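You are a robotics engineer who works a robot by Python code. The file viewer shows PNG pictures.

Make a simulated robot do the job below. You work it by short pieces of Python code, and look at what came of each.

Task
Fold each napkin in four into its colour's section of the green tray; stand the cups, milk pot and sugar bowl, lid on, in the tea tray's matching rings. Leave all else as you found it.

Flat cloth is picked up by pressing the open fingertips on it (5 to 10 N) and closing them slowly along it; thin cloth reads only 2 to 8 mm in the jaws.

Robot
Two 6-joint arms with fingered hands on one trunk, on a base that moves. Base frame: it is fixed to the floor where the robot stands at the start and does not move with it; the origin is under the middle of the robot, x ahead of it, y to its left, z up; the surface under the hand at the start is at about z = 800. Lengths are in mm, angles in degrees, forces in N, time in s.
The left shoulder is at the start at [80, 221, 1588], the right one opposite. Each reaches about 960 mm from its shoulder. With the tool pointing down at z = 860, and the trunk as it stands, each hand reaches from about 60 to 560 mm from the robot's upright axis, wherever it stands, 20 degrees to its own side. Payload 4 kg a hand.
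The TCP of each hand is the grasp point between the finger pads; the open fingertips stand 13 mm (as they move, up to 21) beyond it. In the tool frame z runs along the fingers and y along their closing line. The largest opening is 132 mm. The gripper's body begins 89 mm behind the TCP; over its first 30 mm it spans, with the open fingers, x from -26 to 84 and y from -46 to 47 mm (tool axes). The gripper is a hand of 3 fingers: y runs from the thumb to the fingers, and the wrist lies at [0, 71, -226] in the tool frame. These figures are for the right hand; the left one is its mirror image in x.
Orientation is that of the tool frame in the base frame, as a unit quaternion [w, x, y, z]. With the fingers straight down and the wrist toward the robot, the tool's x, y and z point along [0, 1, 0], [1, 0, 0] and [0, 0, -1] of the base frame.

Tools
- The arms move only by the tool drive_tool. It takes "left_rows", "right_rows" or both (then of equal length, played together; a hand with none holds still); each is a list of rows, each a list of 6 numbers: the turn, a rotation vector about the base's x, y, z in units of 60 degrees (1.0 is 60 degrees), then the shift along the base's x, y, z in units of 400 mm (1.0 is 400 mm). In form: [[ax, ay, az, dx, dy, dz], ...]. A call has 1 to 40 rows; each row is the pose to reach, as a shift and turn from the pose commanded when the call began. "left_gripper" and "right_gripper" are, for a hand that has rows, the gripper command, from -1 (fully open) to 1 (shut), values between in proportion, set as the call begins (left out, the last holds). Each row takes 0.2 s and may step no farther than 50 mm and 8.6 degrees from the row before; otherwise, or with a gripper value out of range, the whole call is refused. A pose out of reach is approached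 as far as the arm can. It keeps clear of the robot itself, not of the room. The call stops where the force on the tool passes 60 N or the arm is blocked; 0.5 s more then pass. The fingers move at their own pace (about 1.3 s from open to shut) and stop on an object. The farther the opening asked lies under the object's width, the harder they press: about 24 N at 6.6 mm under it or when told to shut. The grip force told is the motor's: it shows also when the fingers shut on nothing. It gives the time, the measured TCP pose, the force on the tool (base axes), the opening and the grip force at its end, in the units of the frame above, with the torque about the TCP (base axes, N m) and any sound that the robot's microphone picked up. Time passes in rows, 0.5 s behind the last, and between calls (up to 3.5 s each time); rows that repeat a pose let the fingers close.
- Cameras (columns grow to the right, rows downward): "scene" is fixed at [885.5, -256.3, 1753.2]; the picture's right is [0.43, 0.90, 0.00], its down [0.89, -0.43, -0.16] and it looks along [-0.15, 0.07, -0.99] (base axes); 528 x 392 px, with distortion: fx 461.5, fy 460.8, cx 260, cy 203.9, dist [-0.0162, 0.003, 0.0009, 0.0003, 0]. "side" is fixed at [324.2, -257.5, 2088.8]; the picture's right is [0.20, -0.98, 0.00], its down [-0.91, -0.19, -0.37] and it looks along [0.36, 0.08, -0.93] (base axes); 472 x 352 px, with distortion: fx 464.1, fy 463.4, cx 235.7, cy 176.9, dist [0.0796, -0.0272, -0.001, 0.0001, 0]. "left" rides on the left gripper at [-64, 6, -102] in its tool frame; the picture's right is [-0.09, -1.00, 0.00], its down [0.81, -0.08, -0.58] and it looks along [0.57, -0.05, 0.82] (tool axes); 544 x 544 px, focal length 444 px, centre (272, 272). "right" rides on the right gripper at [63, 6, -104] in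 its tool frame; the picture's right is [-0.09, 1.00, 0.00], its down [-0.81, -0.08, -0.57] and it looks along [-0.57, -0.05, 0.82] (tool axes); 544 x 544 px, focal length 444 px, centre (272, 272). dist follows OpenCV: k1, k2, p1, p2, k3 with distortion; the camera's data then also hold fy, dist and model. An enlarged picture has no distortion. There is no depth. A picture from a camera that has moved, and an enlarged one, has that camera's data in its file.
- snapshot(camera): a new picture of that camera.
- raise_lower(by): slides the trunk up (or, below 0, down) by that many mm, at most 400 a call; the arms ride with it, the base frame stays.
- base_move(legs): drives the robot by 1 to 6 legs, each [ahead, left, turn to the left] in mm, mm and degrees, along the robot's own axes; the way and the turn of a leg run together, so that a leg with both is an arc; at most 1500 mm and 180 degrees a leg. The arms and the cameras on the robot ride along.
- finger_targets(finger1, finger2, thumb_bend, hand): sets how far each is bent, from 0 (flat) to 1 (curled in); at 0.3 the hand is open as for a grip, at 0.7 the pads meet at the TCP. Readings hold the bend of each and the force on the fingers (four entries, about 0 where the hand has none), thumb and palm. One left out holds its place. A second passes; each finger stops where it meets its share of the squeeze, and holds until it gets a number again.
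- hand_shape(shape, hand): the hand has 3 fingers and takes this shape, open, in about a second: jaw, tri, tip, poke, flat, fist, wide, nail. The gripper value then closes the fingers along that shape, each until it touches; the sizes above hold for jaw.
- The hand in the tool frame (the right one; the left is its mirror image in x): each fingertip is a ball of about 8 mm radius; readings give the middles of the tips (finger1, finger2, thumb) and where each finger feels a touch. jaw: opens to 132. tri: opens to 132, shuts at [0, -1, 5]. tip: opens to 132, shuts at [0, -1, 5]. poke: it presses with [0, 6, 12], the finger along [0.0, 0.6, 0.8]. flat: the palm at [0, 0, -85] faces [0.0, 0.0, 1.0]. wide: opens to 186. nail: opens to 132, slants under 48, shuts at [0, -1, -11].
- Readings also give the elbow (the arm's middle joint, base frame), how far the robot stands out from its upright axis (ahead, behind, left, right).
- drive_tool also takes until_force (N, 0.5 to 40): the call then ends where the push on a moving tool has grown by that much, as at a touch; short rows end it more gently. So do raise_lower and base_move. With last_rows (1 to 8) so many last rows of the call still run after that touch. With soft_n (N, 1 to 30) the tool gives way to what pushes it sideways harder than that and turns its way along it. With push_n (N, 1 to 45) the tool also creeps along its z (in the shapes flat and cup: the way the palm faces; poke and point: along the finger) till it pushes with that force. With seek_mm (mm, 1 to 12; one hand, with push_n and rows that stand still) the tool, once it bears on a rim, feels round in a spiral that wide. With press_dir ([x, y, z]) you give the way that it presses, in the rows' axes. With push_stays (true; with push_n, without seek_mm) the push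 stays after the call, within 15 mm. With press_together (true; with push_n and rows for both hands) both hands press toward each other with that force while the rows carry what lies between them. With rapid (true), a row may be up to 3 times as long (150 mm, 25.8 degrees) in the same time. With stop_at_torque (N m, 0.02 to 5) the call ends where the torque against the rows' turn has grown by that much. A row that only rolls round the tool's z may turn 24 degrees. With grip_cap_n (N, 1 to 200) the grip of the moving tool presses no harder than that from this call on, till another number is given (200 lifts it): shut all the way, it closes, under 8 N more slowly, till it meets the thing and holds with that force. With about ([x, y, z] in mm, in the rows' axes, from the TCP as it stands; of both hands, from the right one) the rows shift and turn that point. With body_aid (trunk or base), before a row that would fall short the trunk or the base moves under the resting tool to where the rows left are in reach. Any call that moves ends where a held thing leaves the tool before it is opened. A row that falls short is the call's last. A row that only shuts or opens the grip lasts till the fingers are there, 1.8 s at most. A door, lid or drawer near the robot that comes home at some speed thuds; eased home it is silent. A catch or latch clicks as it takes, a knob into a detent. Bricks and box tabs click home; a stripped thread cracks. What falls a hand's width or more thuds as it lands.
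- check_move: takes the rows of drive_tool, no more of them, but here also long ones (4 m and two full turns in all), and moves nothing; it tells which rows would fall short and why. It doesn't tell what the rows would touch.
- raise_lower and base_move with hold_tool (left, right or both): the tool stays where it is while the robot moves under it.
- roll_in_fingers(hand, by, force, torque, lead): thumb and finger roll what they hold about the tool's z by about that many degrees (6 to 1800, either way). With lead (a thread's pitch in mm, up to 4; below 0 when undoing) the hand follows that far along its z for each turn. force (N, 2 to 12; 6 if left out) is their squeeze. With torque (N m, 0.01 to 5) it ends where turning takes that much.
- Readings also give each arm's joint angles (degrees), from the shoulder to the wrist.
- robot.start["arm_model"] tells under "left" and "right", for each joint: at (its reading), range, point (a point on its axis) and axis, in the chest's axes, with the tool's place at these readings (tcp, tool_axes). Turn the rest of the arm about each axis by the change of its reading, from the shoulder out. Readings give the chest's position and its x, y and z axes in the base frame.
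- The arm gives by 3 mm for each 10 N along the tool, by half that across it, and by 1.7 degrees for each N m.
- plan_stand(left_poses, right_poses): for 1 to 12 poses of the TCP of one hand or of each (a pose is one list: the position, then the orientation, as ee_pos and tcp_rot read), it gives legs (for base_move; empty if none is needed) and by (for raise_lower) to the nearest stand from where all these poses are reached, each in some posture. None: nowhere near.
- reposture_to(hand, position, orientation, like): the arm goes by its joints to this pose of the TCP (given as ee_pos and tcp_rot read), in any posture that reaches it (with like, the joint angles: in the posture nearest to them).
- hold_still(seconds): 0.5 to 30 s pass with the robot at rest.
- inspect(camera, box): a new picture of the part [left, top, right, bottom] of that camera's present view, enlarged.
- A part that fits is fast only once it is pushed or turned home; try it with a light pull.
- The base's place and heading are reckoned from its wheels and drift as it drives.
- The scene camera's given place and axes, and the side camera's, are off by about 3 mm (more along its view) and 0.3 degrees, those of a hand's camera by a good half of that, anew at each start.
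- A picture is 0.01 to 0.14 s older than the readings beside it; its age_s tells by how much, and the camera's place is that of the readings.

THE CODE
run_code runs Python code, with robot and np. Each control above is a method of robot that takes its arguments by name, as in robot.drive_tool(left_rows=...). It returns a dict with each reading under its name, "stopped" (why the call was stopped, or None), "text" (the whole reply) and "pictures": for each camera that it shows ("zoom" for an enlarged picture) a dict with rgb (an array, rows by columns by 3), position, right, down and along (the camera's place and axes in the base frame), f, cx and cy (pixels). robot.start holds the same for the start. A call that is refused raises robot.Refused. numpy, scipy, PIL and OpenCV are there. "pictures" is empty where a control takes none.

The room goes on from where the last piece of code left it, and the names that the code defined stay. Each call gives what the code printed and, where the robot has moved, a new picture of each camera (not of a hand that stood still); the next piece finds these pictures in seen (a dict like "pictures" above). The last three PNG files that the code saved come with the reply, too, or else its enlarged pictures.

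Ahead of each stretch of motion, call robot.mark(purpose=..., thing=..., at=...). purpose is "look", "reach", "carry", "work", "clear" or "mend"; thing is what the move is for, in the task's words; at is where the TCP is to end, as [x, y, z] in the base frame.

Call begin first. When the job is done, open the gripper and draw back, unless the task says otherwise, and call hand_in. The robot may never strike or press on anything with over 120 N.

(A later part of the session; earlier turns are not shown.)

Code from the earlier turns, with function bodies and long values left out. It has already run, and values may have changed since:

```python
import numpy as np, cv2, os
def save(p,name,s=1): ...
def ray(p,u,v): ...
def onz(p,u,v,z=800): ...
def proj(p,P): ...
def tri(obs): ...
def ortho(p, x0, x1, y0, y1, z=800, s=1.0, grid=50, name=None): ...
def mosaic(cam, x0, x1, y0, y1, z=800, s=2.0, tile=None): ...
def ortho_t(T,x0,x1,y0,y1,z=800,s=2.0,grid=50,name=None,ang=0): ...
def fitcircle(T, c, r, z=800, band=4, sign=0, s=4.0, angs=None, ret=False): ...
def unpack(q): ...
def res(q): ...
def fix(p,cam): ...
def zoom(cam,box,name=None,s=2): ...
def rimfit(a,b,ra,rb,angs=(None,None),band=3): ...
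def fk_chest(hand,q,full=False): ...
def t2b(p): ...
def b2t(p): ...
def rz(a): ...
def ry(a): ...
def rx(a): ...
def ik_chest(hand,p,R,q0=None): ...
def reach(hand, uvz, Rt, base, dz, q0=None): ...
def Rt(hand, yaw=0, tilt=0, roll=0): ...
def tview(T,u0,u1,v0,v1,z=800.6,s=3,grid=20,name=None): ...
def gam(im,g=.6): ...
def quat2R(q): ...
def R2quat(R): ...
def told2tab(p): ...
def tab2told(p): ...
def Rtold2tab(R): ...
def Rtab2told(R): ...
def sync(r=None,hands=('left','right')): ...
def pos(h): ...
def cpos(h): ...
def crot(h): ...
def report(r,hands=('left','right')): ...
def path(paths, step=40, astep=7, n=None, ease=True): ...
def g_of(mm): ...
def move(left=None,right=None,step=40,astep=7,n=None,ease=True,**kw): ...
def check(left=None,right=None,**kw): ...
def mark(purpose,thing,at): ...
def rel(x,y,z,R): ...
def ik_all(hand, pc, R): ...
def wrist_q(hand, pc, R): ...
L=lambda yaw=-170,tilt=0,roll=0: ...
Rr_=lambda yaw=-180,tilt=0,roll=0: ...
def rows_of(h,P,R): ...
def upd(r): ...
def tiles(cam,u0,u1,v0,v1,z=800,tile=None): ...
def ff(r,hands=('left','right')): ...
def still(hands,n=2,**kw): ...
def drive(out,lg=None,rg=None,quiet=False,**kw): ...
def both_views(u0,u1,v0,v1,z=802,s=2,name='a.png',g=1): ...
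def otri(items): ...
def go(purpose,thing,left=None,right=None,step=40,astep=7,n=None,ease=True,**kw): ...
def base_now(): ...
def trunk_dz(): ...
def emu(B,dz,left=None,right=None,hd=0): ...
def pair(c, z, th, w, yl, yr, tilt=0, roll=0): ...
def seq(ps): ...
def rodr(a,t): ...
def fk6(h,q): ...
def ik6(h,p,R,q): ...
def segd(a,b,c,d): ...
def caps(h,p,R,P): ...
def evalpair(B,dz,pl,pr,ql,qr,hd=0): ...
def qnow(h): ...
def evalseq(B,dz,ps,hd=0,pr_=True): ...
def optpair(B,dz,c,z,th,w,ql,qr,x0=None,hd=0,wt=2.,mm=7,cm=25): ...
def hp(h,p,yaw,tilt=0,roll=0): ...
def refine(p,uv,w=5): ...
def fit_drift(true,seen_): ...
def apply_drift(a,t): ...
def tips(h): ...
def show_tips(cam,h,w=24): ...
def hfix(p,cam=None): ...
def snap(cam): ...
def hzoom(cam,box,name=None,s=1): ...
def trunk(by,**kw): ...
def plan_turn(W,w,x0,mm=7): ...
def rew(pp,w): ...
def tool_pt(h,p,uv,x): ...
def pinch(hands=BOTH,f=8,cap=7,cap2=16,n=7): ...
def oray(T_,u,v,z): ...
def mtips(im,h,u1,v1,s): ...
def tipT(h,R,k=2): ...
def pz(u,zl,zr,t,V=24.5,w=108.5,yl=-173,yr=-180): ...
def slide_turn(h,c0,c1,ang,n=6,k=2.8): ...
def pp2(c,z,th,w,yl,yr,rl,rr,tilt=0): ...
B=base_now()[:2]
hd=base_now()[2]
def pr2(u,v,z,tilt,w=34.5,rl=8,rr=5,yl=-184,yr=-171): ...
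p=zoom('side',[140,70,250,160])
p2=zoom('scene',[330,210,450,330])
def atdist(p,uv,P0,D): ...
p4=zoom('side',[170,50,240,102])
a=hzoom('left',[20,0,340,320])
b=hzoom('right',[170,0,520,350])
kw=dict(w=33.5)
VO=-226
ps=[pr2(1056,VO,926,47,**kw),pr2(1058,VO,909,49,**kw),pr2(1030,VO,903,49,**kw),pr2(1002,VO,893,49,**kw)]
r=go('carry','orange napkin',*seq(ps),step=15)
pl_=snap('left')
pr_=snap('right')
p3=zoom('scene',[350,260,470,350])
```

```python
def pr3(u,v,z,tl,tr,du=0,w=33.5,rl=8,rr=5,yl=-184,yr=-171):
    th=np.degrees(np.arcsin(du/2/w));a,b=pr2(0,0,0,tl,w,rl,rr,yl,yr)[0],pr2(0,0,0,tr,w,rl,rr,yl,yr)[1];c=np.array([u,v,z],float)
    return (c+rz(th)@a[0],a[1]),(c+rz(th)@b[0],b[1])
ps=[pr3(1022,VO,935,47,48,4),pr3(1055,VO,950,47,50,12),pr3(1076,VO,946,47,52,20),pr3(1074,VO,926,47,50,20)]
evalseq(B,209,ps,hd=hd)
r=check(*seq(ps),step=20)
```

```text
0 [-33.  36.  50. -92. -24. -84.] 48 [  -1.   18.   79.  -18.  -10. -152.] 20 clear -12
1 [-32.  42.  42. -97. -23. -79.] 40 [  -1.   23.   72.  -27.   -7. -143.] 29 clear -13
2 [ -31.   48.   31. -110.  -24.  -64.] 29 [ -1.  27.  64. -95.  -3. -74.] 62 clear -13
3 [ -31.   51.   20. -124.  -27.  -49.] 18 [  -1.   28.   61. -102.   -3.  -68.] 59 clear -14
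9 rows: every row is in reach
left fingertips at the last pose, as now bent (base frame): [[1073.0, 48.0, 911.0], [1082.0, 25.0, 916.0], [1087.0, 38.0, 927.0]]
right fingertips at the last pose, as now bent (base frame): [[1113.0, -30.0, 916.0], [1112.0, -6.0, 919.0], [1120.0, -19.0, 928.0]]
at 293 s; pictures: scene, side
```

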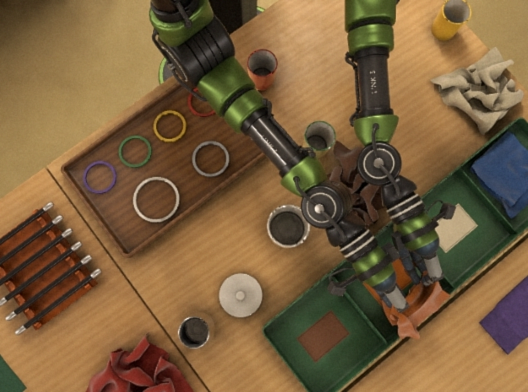

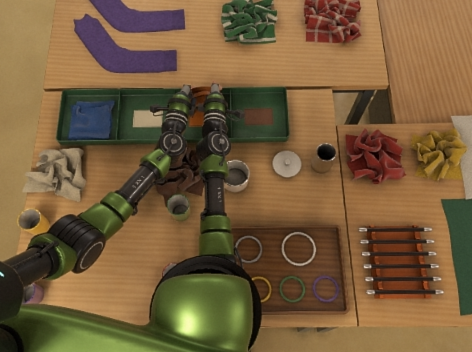

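```python
r=go('mend','orange napkin',*seq(ps[:3]),step=20);ff(r)
pl_=snap('left');pr_=snap('right')
save(gam(np.hstack([pl_['rgb'],pr_['rgb']]),.6),'a.png',1.3)
for nm,p in (('L',pl_),('R',pr_)): print(nm,b2t(p['position']).round(0))
```

```text
t 295.1 stopped None
  left [1067.  -194.6  946. ] F [3.4, -2.7, 0.0] open 4.0 grip 15.9 q [-31.1, 44.6, 0.0, 36.4, -106.1, -22.8, -69.3]
  right [1085.4 -256.1  945.3] F [-4.1, 3.8, -1.6] open 0.0 grip 15.9 q [-1.4, 25.9, 0.0, 65.8, -88.7, -3.4, -81.5]
   left fingers [0.1, 0.0, 0.0, 0.0, 0.1, 0.1] tips [[-12.6, 17.1, 2.7], [11.9, 9.1, 6.2], [0.5, -3.4, 3.0]] tq [0.15, 0.1, 0.17]
   right fingers [0.1, 0.1, 0.1, 0.2, 0.0, 0.0] tips [[13.0, 7.5, 2.6], [-11.2, 7.6, 5.8], [-0.3, -5.2, 2.8]] tq [-0.04, -0.31, -0.32]
L [ 998. -118. 1012.]
R [1002. -326.  994.]
at 295 s; pictures: scene, right, left, side, a.png
```

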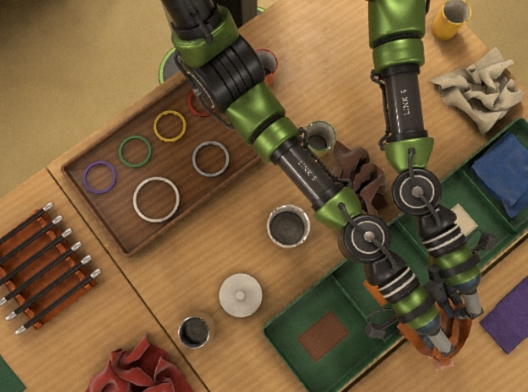

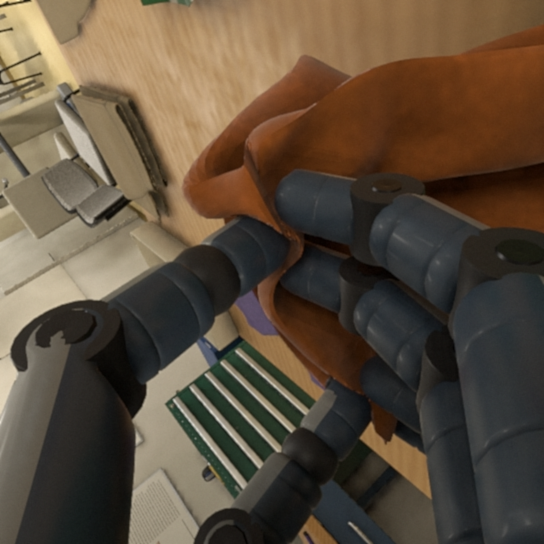

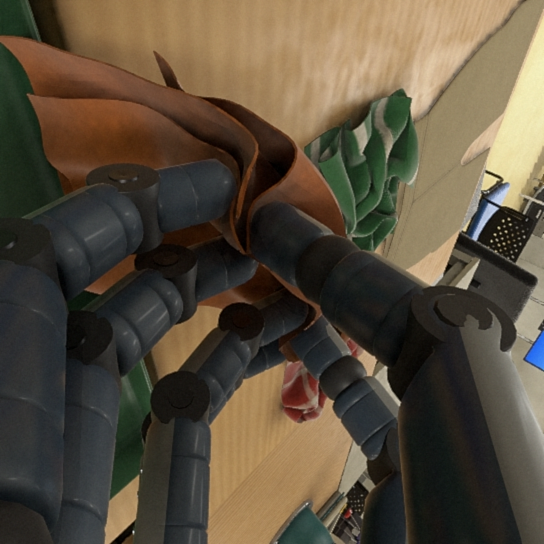

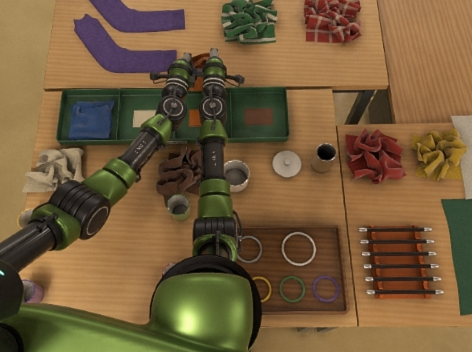

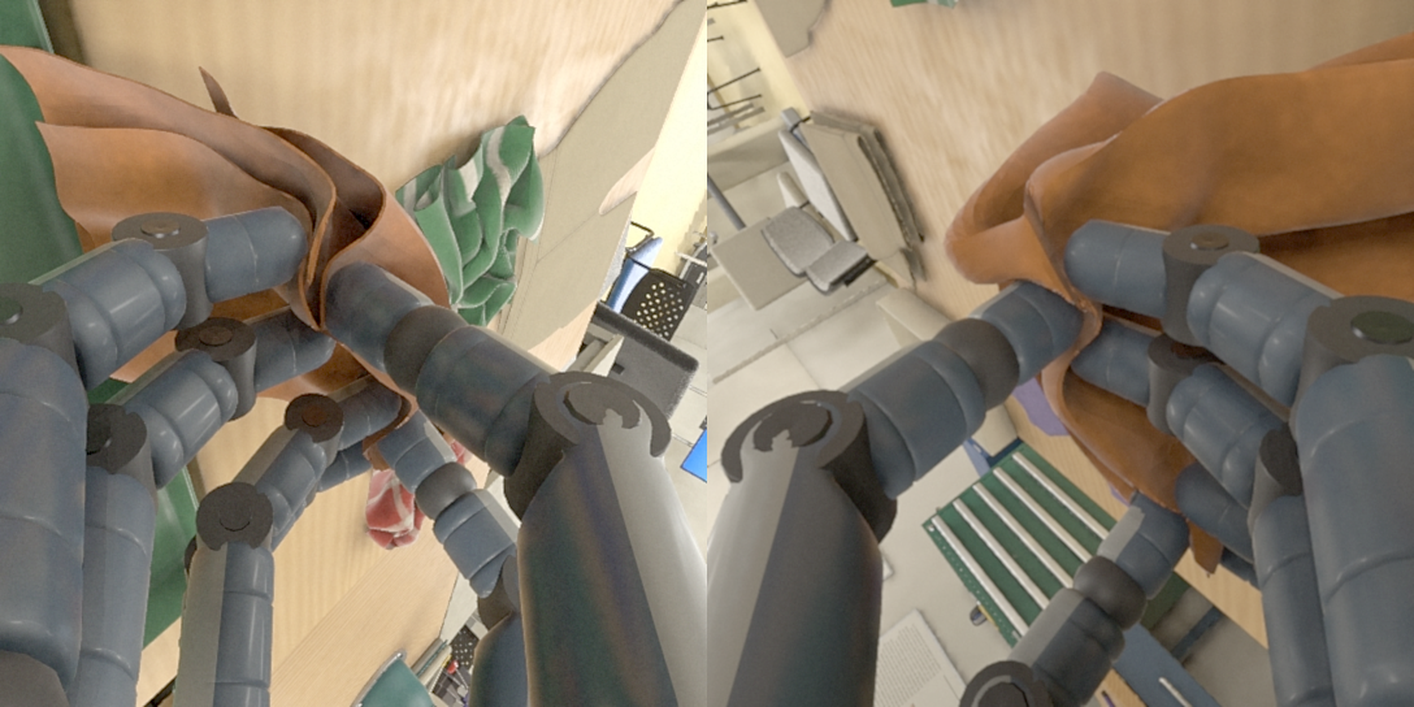

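```python
p3=zoom('scene',[350,265,490,369]);save(gam(p3['rgb'],.7),'b.png',1.2)
p4=zoom('side',[150,40,260,122]);save(gam(p4['rgb'],.7),'c.png',1.6)
print(p3['rgb'].shape,p4['rgb'].shape)
for uv in ((28,94),(153,51),(0,36)): print('L',uv,[atdist(pl_,uv,pos('left'),D).round(0) for D in (85,95,105)])
for uv in ((543,60),(543,160),(303,56)): print('R',uv,[atdist(pr_,uv,pos('right'),D).round(0) for D in (85,95,105)])
```

```text
(393, 528, 3) (351, 472, 3)
L (28, 94) [array([1048., -173.,  866.]), array([1053., -177.,  854.]), array([1057., -181.,  842.])]
L (153, 51) [array([1093., -169.,  869.]), array([1099., -172.,  860.]), array([1106., -175.,  850.])]
L (0, 36) [array([1043., -154.,  875.]), array([1048., -157.,  861.]), array([1052., -161.,  848.])]
R (543, 60) [array([1062., -276.,  866.]), array([1068., -270.,  853.]), array([1073., -266.,  841.])]
R (543, 160) [array([1058., -246.,  865.]), array([1063., -240.,  854.]), array([1067., -233.,  844.])]
R (303, 56) [array([1139., -279.,  883.]), array([1148., -276.,  876.]), array([1156., -273.,  870.])]
at 295 s; pictures: b.png, c.png
```

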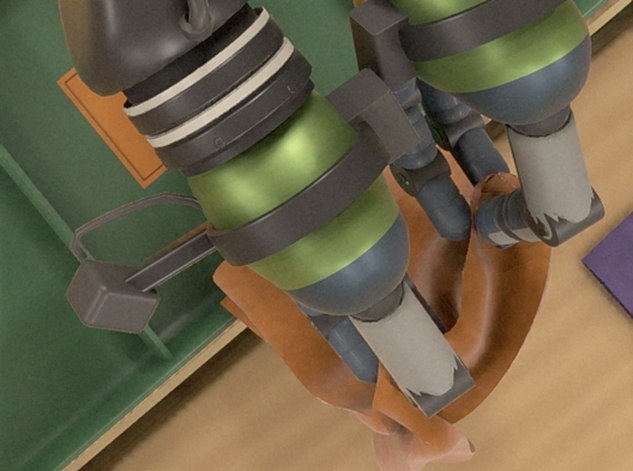

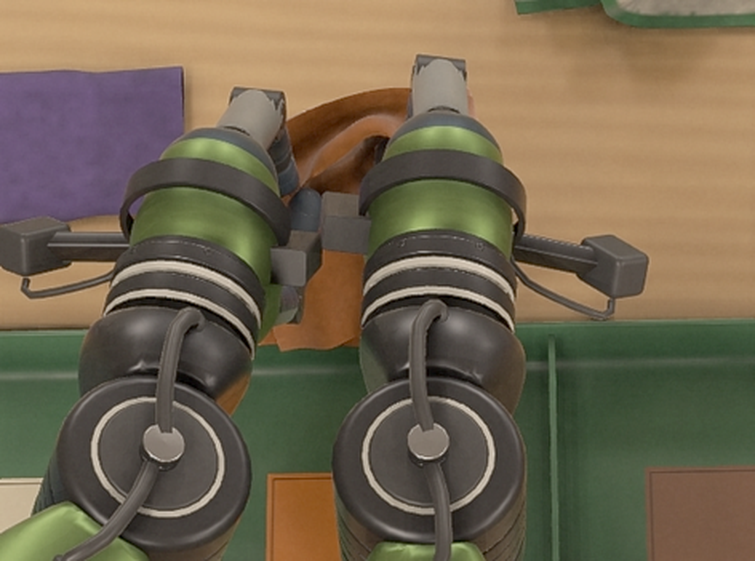

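```python
r=go('mend','orange napkin',*seq([pr3(1078,VO,965,47,52,16)]),step=14);ff(r)
pl_=snap('left');pr_=snap('right')
save(gam(np.hstack([pl_['rgb'],pr_['rgb']]),.6),'a.png',1.3)
p3=zoom('scene',[350,265,490,369]);save(gam(p3['rgb'],.7),'b.png',1.2)
p4=zoom('side',[150,40,260,122]);save(gam(p4['rgb'],.7),'c.png',1.6)
```

```text
t 296.3 stopped None
  left [1071.2 -193.6  964.5] F [2.5, -2.1, -0.7] open 4.0 grip 16.0 q [-30.8, 44.1, 0.0, 40.5, -97.7, -21.8, -78.4]
  right [1085.6 -256.6  964. ] F [-3.7, 4.5, -1.9] open 0.0 grip 15.6 q [-1.6, 25.8, 0.0, 69.2, -52.9, -5.2, -117.3]
   left fingers [0.1, 0.1, 0.0, 0.0, 0.1, 0.0] tips [[-12.6, 17.1, 2.7], [11.9, 9.1, 6.2], [0.5, -3.4, 3.0]] tq [0.11, -0.02, 0.1]
   right fingers [0.1, 0.1, 0.0, 0.0, 0.1, 0.1] tips [[13.0, 7.5, 2.6], [-11.2, 7.6, 5.8], [-0.3, -5.2, 2.8]] tq [-0.09, -0.36, -0.48]
at 297 s; pictures: scene, right, left, side, a.png, b.png, c.png
```

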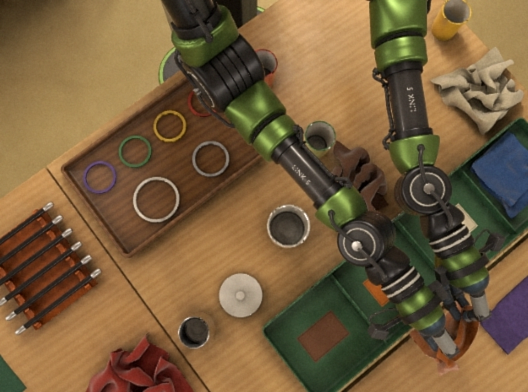

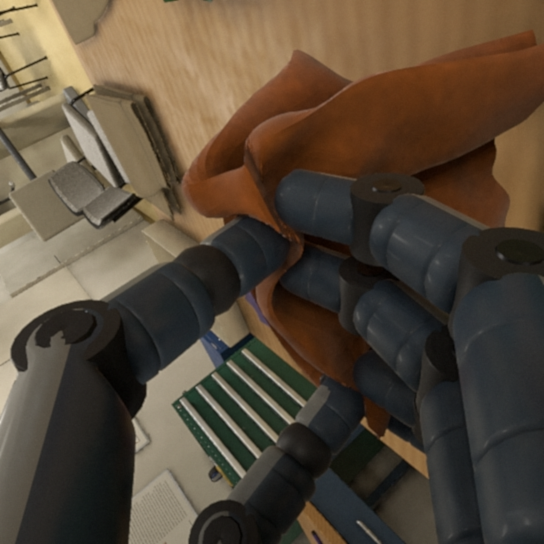

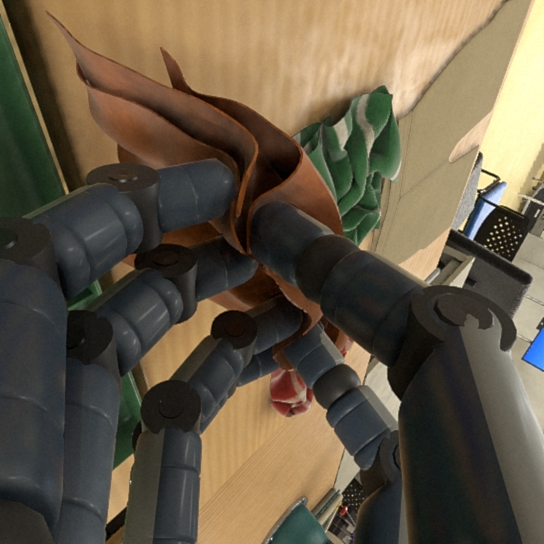

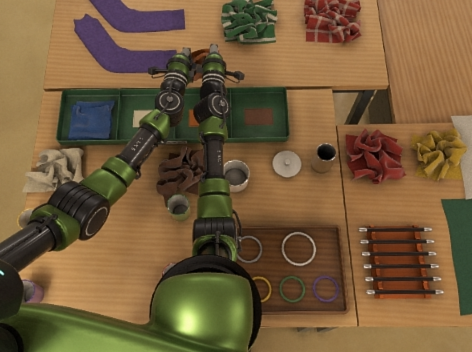

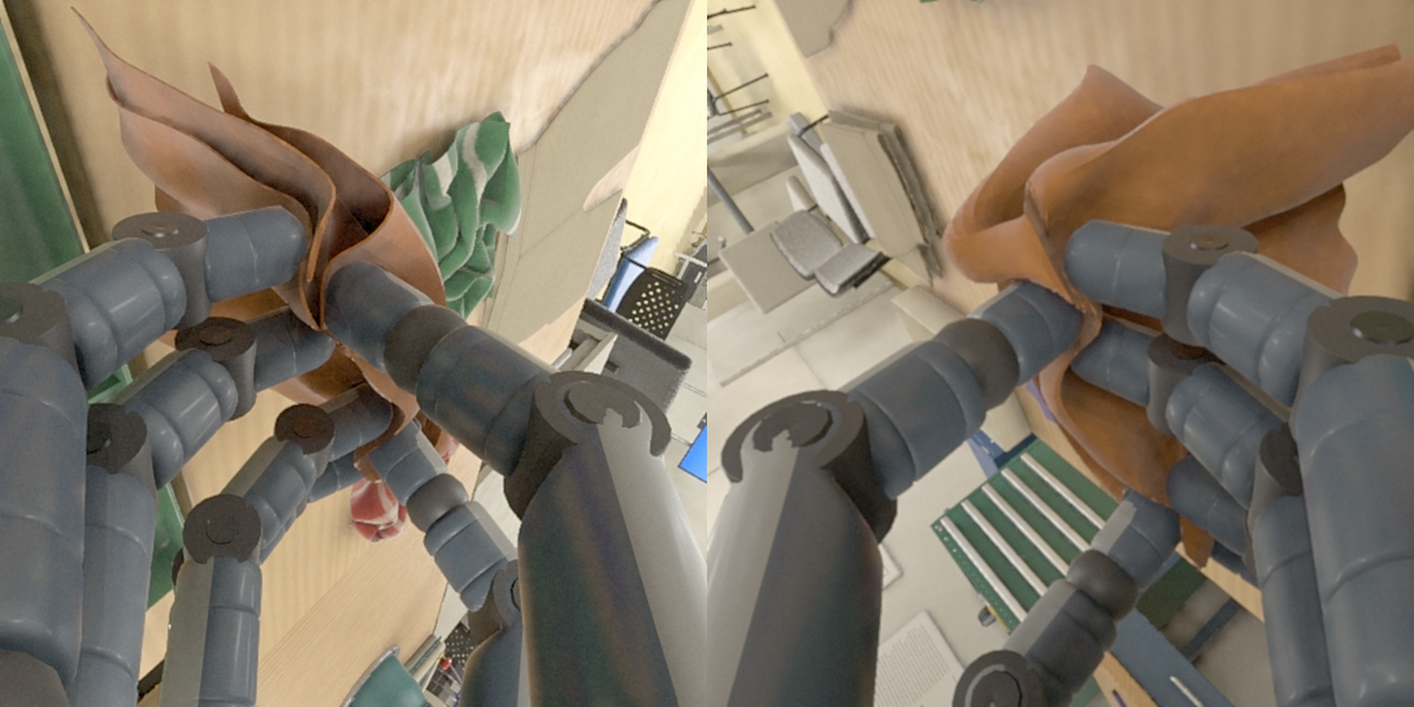

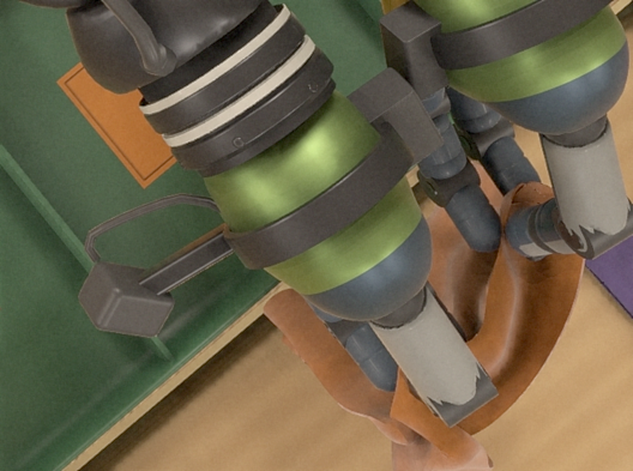

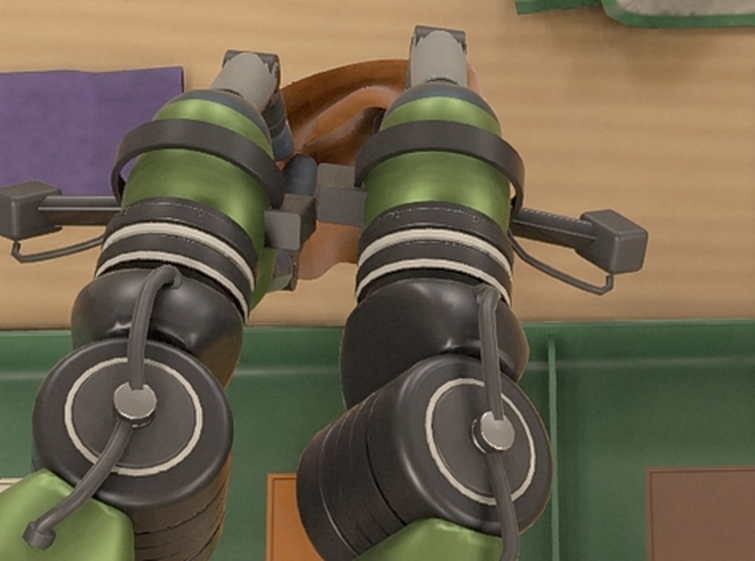

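```python
for uv in ((272,292),(263,313)): print([b2t(onz(p3,uv[0]/1.2,uv[1]/1.2,z)).round(0) for z in (855,865,875)])
print([atdist(pr_,(533,31),pos('right'),D).round(0) for D in (95,105)],[atdist(pl_,(48,12),pos('left'),D).round(0) for D in (95,105)])
ps=[pr3(1085,VO,955,47,54,26),pr3(1082,VO,930,45,53,26)]
evalseq(B,209,ps,hd=hd)
r=check(*seq(ps),step=14)
```

```text
[array([1064., -264.,  855.]), array([1062., -266.,  865.]), array([1059., -268.,  875.])]
[array([1069., -273.,  855.]), array([1066., -275.,  865.]), array([1063., -276.,  875.])]
[array([1071., -279.,  873.]), array([1077., -275.,  861.])] [array([1068., -153.,  879.]), array([1073., -156.,  867.])]
0 [ -31.   49.   30. -110.  -23.  -65.] 28 [  -1.   29.   61. -135.   -5.  -35.] 29 clear -14
1 [ -31.   55.   14. -124.  -27.  -48.] 12 [  -1.   29.   57. -152.   -7.  -18.] 12 clear -13
5 rows: right hand would fall short: row 2 (row 2: the arm can't take that pose from this posture; short by 8.0 mm and 1.0 degrees; another posture of the arm reaches the last pose; with body_aid the robot looks for a place from which the rows are in reach)
left fingertips at the last pose, as now bent (base frame): [[1077.0, 48.0, 916.0], [1087.0, 25.0, 920.0], [1092.0, 38.0, 930.0]]
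right fingertips at the last pose, as now bent (base frame): [[1124.0, -27.0, 920.0], [1123.0, -3.0, 923.0], [1130.0, -15.0, 932.0]]
at 298 s; pictures: scene, side
```

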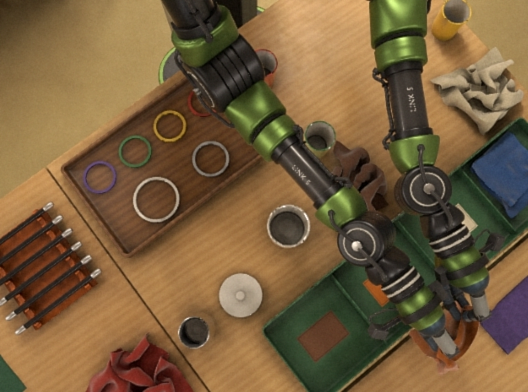

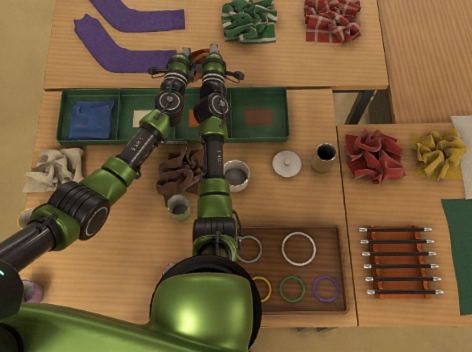

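```python
ps=[pr3(1090,VO,960,45,49,30),pr3(1088,VO,936,44,47,30),pr3(1068,VO,922,44,46,16),pr3(1030,VO,908,45,45,4),pr3(1000,VO,896,45,45,0)]
evalseq(B,209,ps,hd=hd)
r=go('mend','orange napkin',*seq(ps),step=13);ff(r)
pl_=snap('left');pr_=snap('right')
save(gam(np.hstack([pl_['rgb'],pr_['rgb']]),.6),'a.png',1.3)
p3=zoom('scene',[350,260,470,350]);save(gam(p3['rgb'],.7),'b.png',1.5)
```

```text
0 [ -31.   50.   30. -103.  -22.  -72.] 28 [  -1.   32.   61.  -38.   -5. -132.] 40 clear -16
1 [ -31.   58.   10. -125.  -26.  -47.] 8 [  -1.   32.   57.  -47.   -4. -123.] 49 clear -16
2 [ -31.   61.   -0. -134.  -31.  -36.] -2 [  -1.   27.   63.  -29.   -6. -141.] 31 clear -13
3 [ -33.   40.   40. -102.  -24.  288.] -116 [  -1.   20.   73.  -19.   -9. -151.] 21 clear -12
4 [-34.  34.  48. -96. -25. 282.] -110 [  -1.   15.   79.  -19.  -10. -151.] 21 clear -12
t 301.0 stopped None
  left [1000.5 -192.1  896.7] F [2.3, -2.2, 0.0] open 4.0 grip 15.7 q [-34.0, 32.4, 0.0, 50.9, -94.4, -24.9, -80.2]
  right [ 999.5 -257.7  896.9] F [-2.1, 3.2, -1.1] open 0.0 grip 15.8 q [-1.6, 13.4, 0.0, 80.5, -23.6, -9.9, -146.6]
   left fingers [0.1, 0.0, 0.0, 0.0, 0.0, 0.0] tips [[-12.6, 17.1, 2.7], [11.9, 9.1, 6.2], [0.5, -3.4, 3.0]] tq [0.2, 0.19, 0.2]
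   right fingers [0.0, 0.0, 0.0, 0.0, 0.0, 0.0] tips [[13.0, 7.5, 2.6], [-11.2, 7.6, 5.8], [-0.3, -5.2, 2.8]] tq [-0.12, -0.26, -0.37]
at 301 s; pictures: scene, right, left, side, a.png, b.png
```

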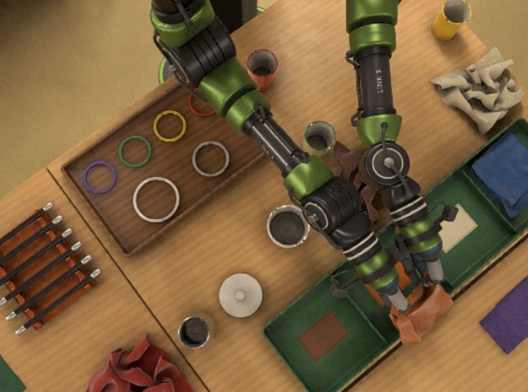

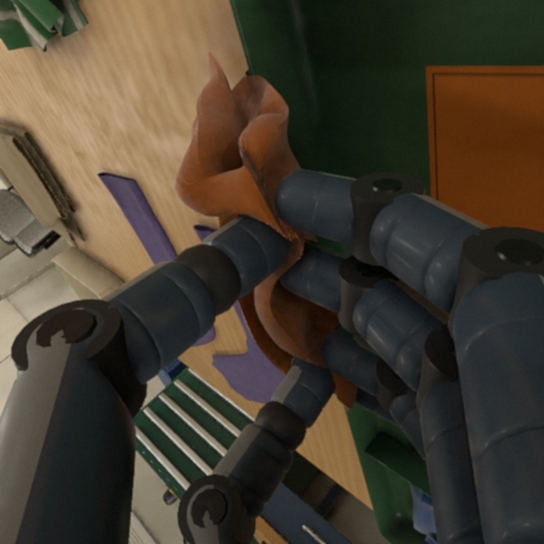

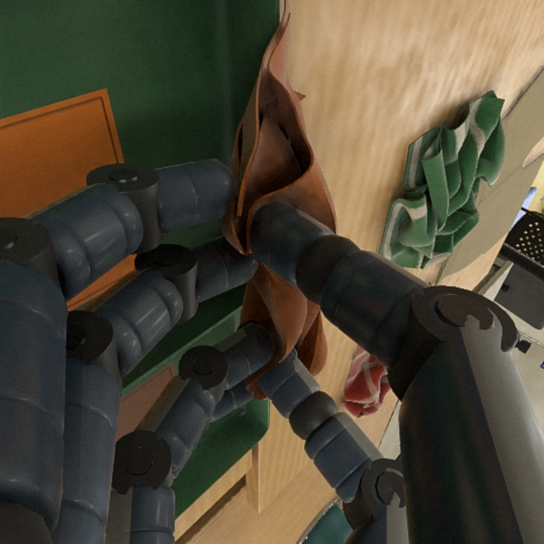

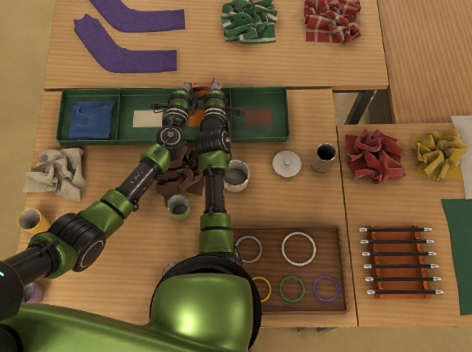

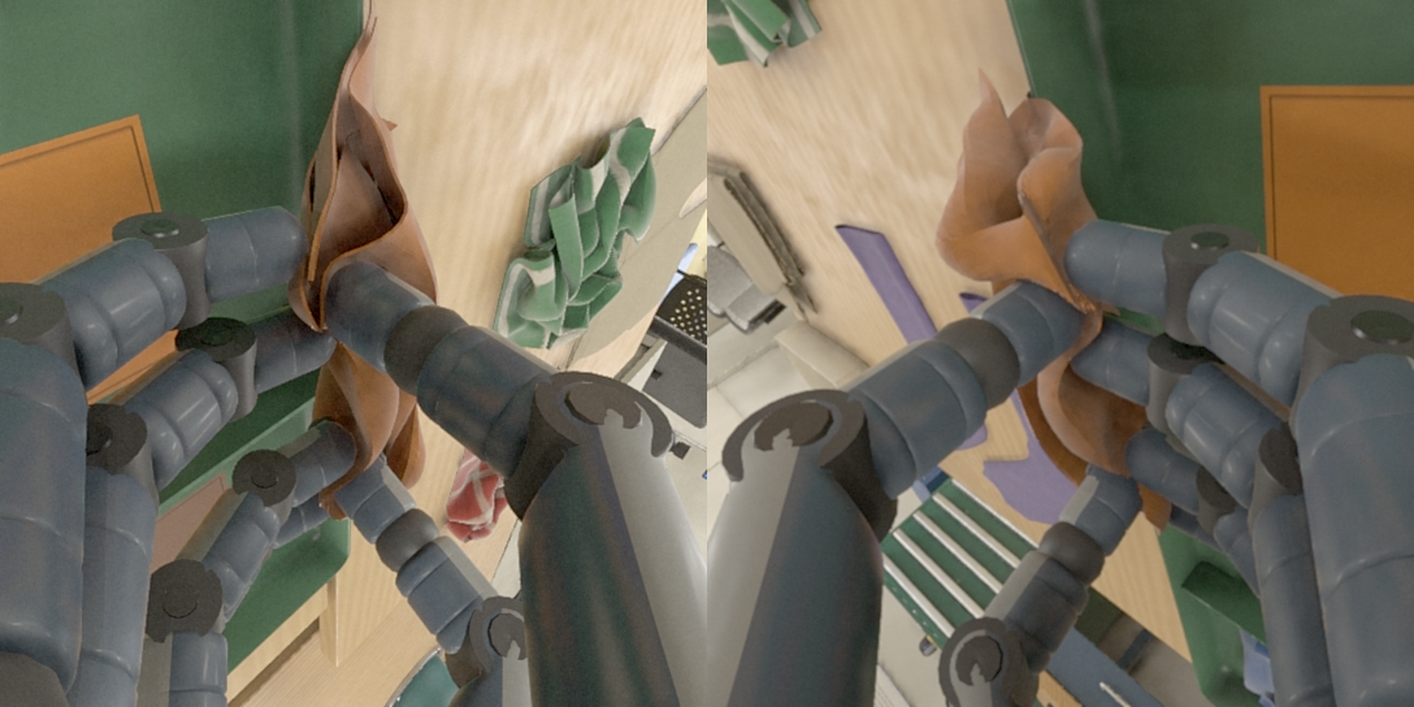

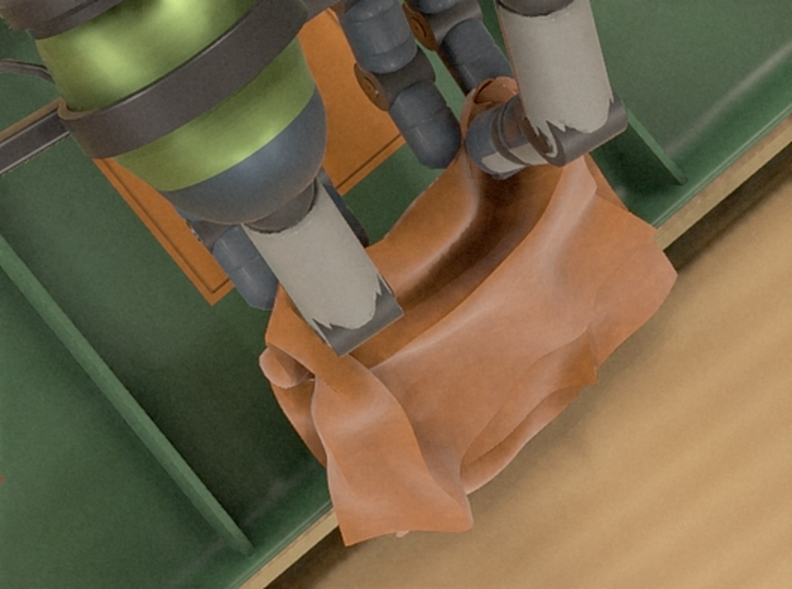

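```python
ps=[pr3(972,VO-1,878,46,46,0),pr3(952,VO-1,864,46,46,0),pr3(942,VO-1,857,42,42,0)]
r=go('carry','orange napkin',*seq(ps),step=13);ff(r)
pl_=snap('left');pr_=snap('right')
save(gam(np.hstack([pl_['rgb'],pr_['rgb']]),.6),'a.png',1.3)
T=tiles('side',880,1090,-330,-120,tile=60);T2=tiles('scene',880,1090,-330,-120,tile=60)
save(gam(np.hstack([tview(T,880,1090,-330,-120,812,3.5,10),tview(T2,880,1090,-330,-120,812,3.5,10)]),.75),'b.png')
```

```text
t 303.6 stopped None
  left [ 942.4 -193.2  857.5] F [2.6, -1.3, -0.7] open 4.0 grip 16.0 q [-37.3, 24.7, 0.0, 58.4, -88.1, -27.8, -85.3]
  right [ 941.2 -258.8  858.2] F [-1.8, 3.0, -0.6] open 0.0 grip 16.2 q [-1.7, 5.4, 0.0, 86.1, -22.3, -10.6, -147.6]
   left fingers [0.0, 0.0, 0.0, 0.0, 0.0, 0.0] tips [[-12.6, 17.1, 2.7], [11.9, 9.1, 6.2], [0.5, -3.4, 3.0]] tq [0.11, 0.12, 0.08]
   right fingers [0.0, 0.0, 0.0, 0.0, 0.0, 0.0] tips [[13.0, 7.5, 2.6], [-11.2, 7.6, 5.8], [-0.3, -5.2, 2.8]] tq [-0.14, -0.19, -0.31]
at 304 s; pictures: scene, right, left, side, a.png, b.png
```

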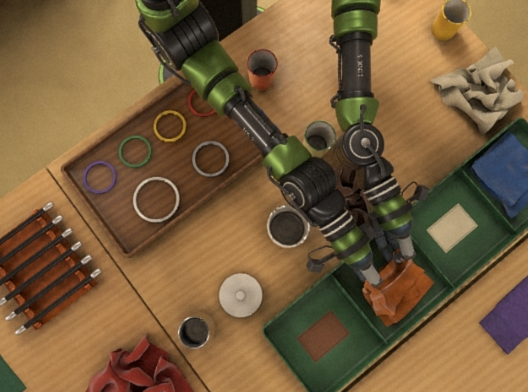

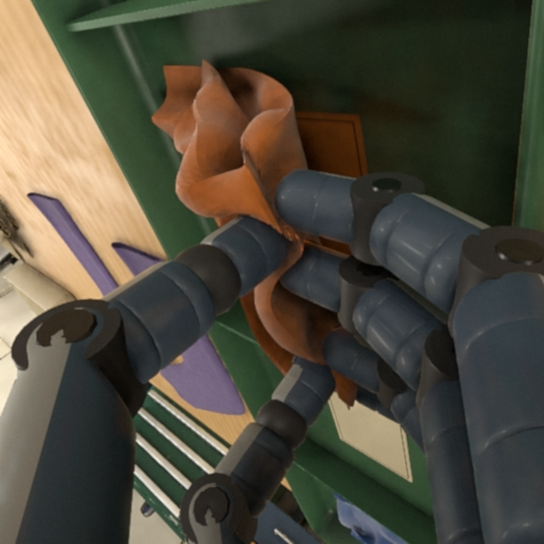

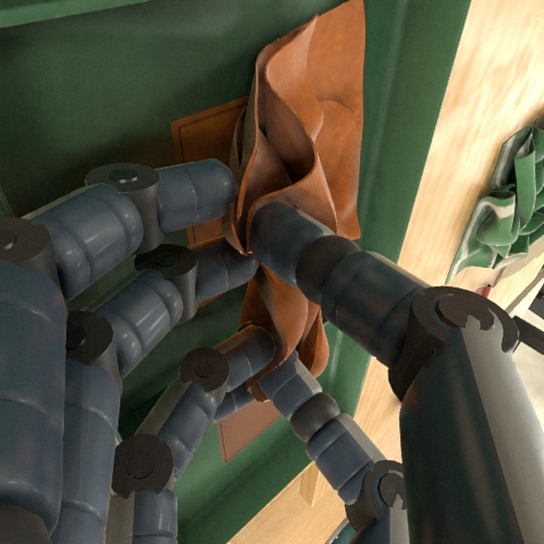

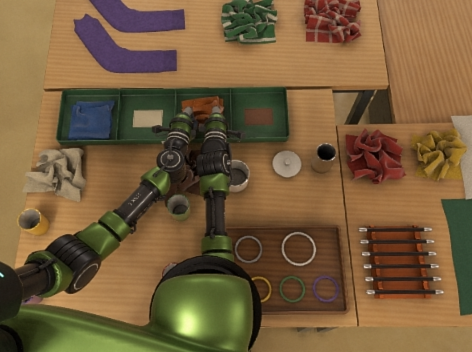

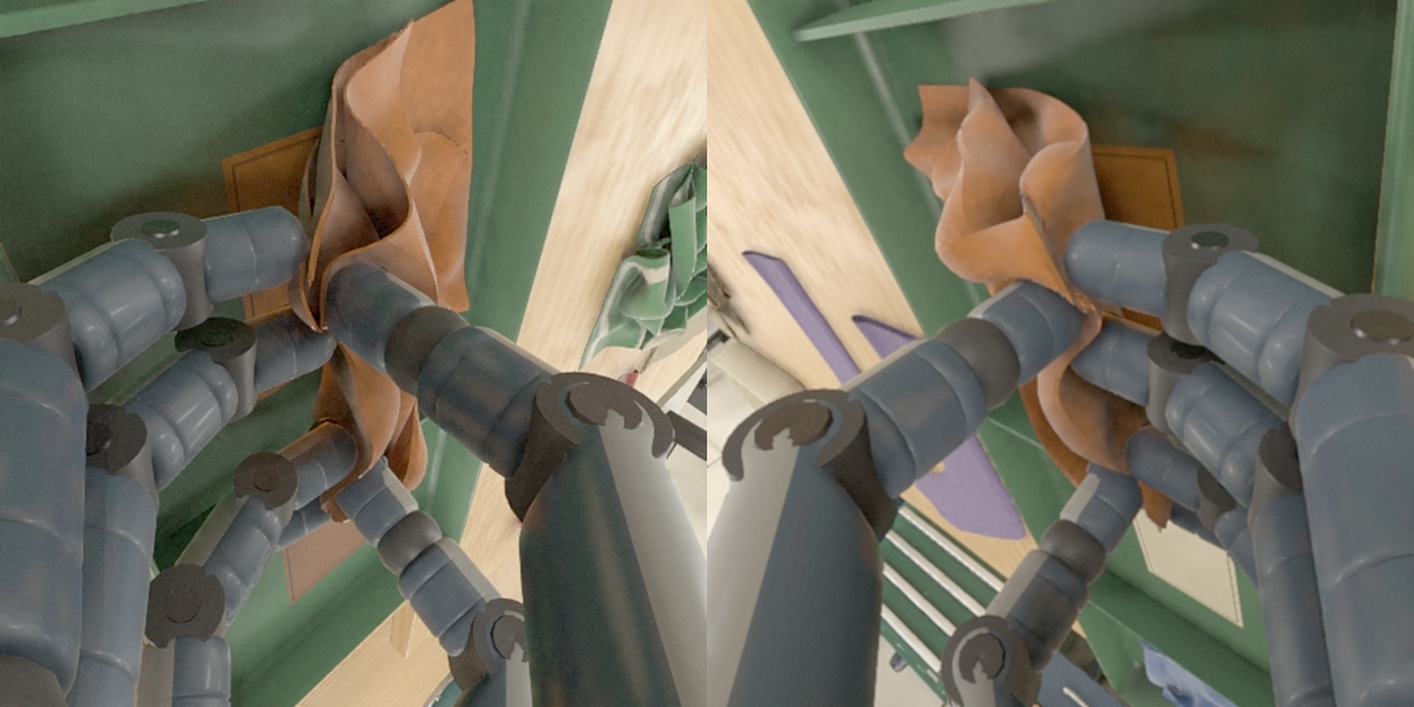

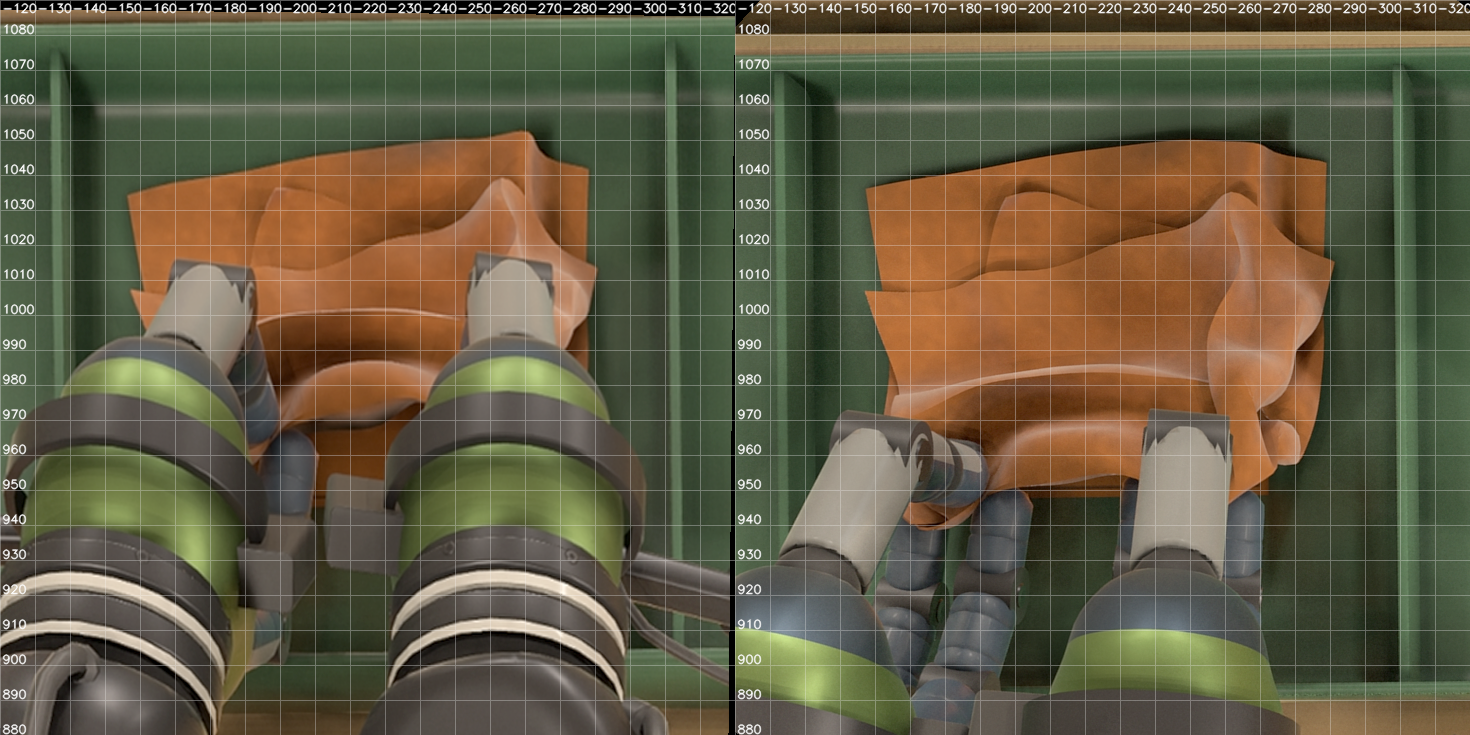

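```python
ps=[pr3(944,VO-3,848,30,30,0,yr=-170),pr3(948,VO-4,833,14,14,0,yr=-168)]
evalseq(B,209,ps,hd=hd)
r=go('carry','orange napkin',*seq(ps),step=10,astep=6);ff(r)
pl_=snap('left');pr_=snap('right')
save(gam(np.hstack([pl_['rgb'],pr_['rgb']]),.6),'a.png',1.3)
T=tiles('side',880,1090,-330,-120,tile=60);T2=tiles('scene',880,1090,-330,-120,tile=60)
save(gam(np.hstack([tview(T,880,1090,-330,-120,812,3.5,10),tview(T2,880,1090,-330,-120,812,3.5,10)]),.75),'b.png')
```

```text
0 [ -36.   30.   55.  -58.  -29. -111.] 53 [  -1.   11.   84.   -8.  -26. -162.] 10 clear -13
1 [ -33.   40.   42.  -33.  -34. -131.] 40 [  -1.   20.   75.   -7.  -43. -162.] 10 clear -16
t 307.1 stopped None
  left [ 948.3 -196.5  834. ] F [1.3, -1.1, -1.7] open 4.0 grip 16.3 q [-32.7, 37.9, 0.0, 46.2, -32.1, -34.9, -131.7]
  right [ 947.8 -261.5  833.1] F [-1.2, 2.6, 0.6] open 0.0 grip 16.3 q [-1.4, 19.2, 0.0, 77.1, -7.6, -43.5, -161.1]
   left fingers [0.0, 0.0, 0.0, 0.1, 0.0, 0.0] tips [[-12.6, 17.1, 2.7], [11.9, 9.1, 6.2], [0.5, -3.4, 3.0]] tq [0.09, 0.05, 0.01]
   right fingers [0.0, 0.0, 0.0, 0.0, 0.0, 0.1] tips [[13.0, 7.5, 2.6], [-11.2, 7.6, 5.8], [-0.3, -5.2, 2.8]] tq [-0.29, -0.12, -0.13]
at 307 s; pictures: scene, right, left, side, a.png, b.png
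```

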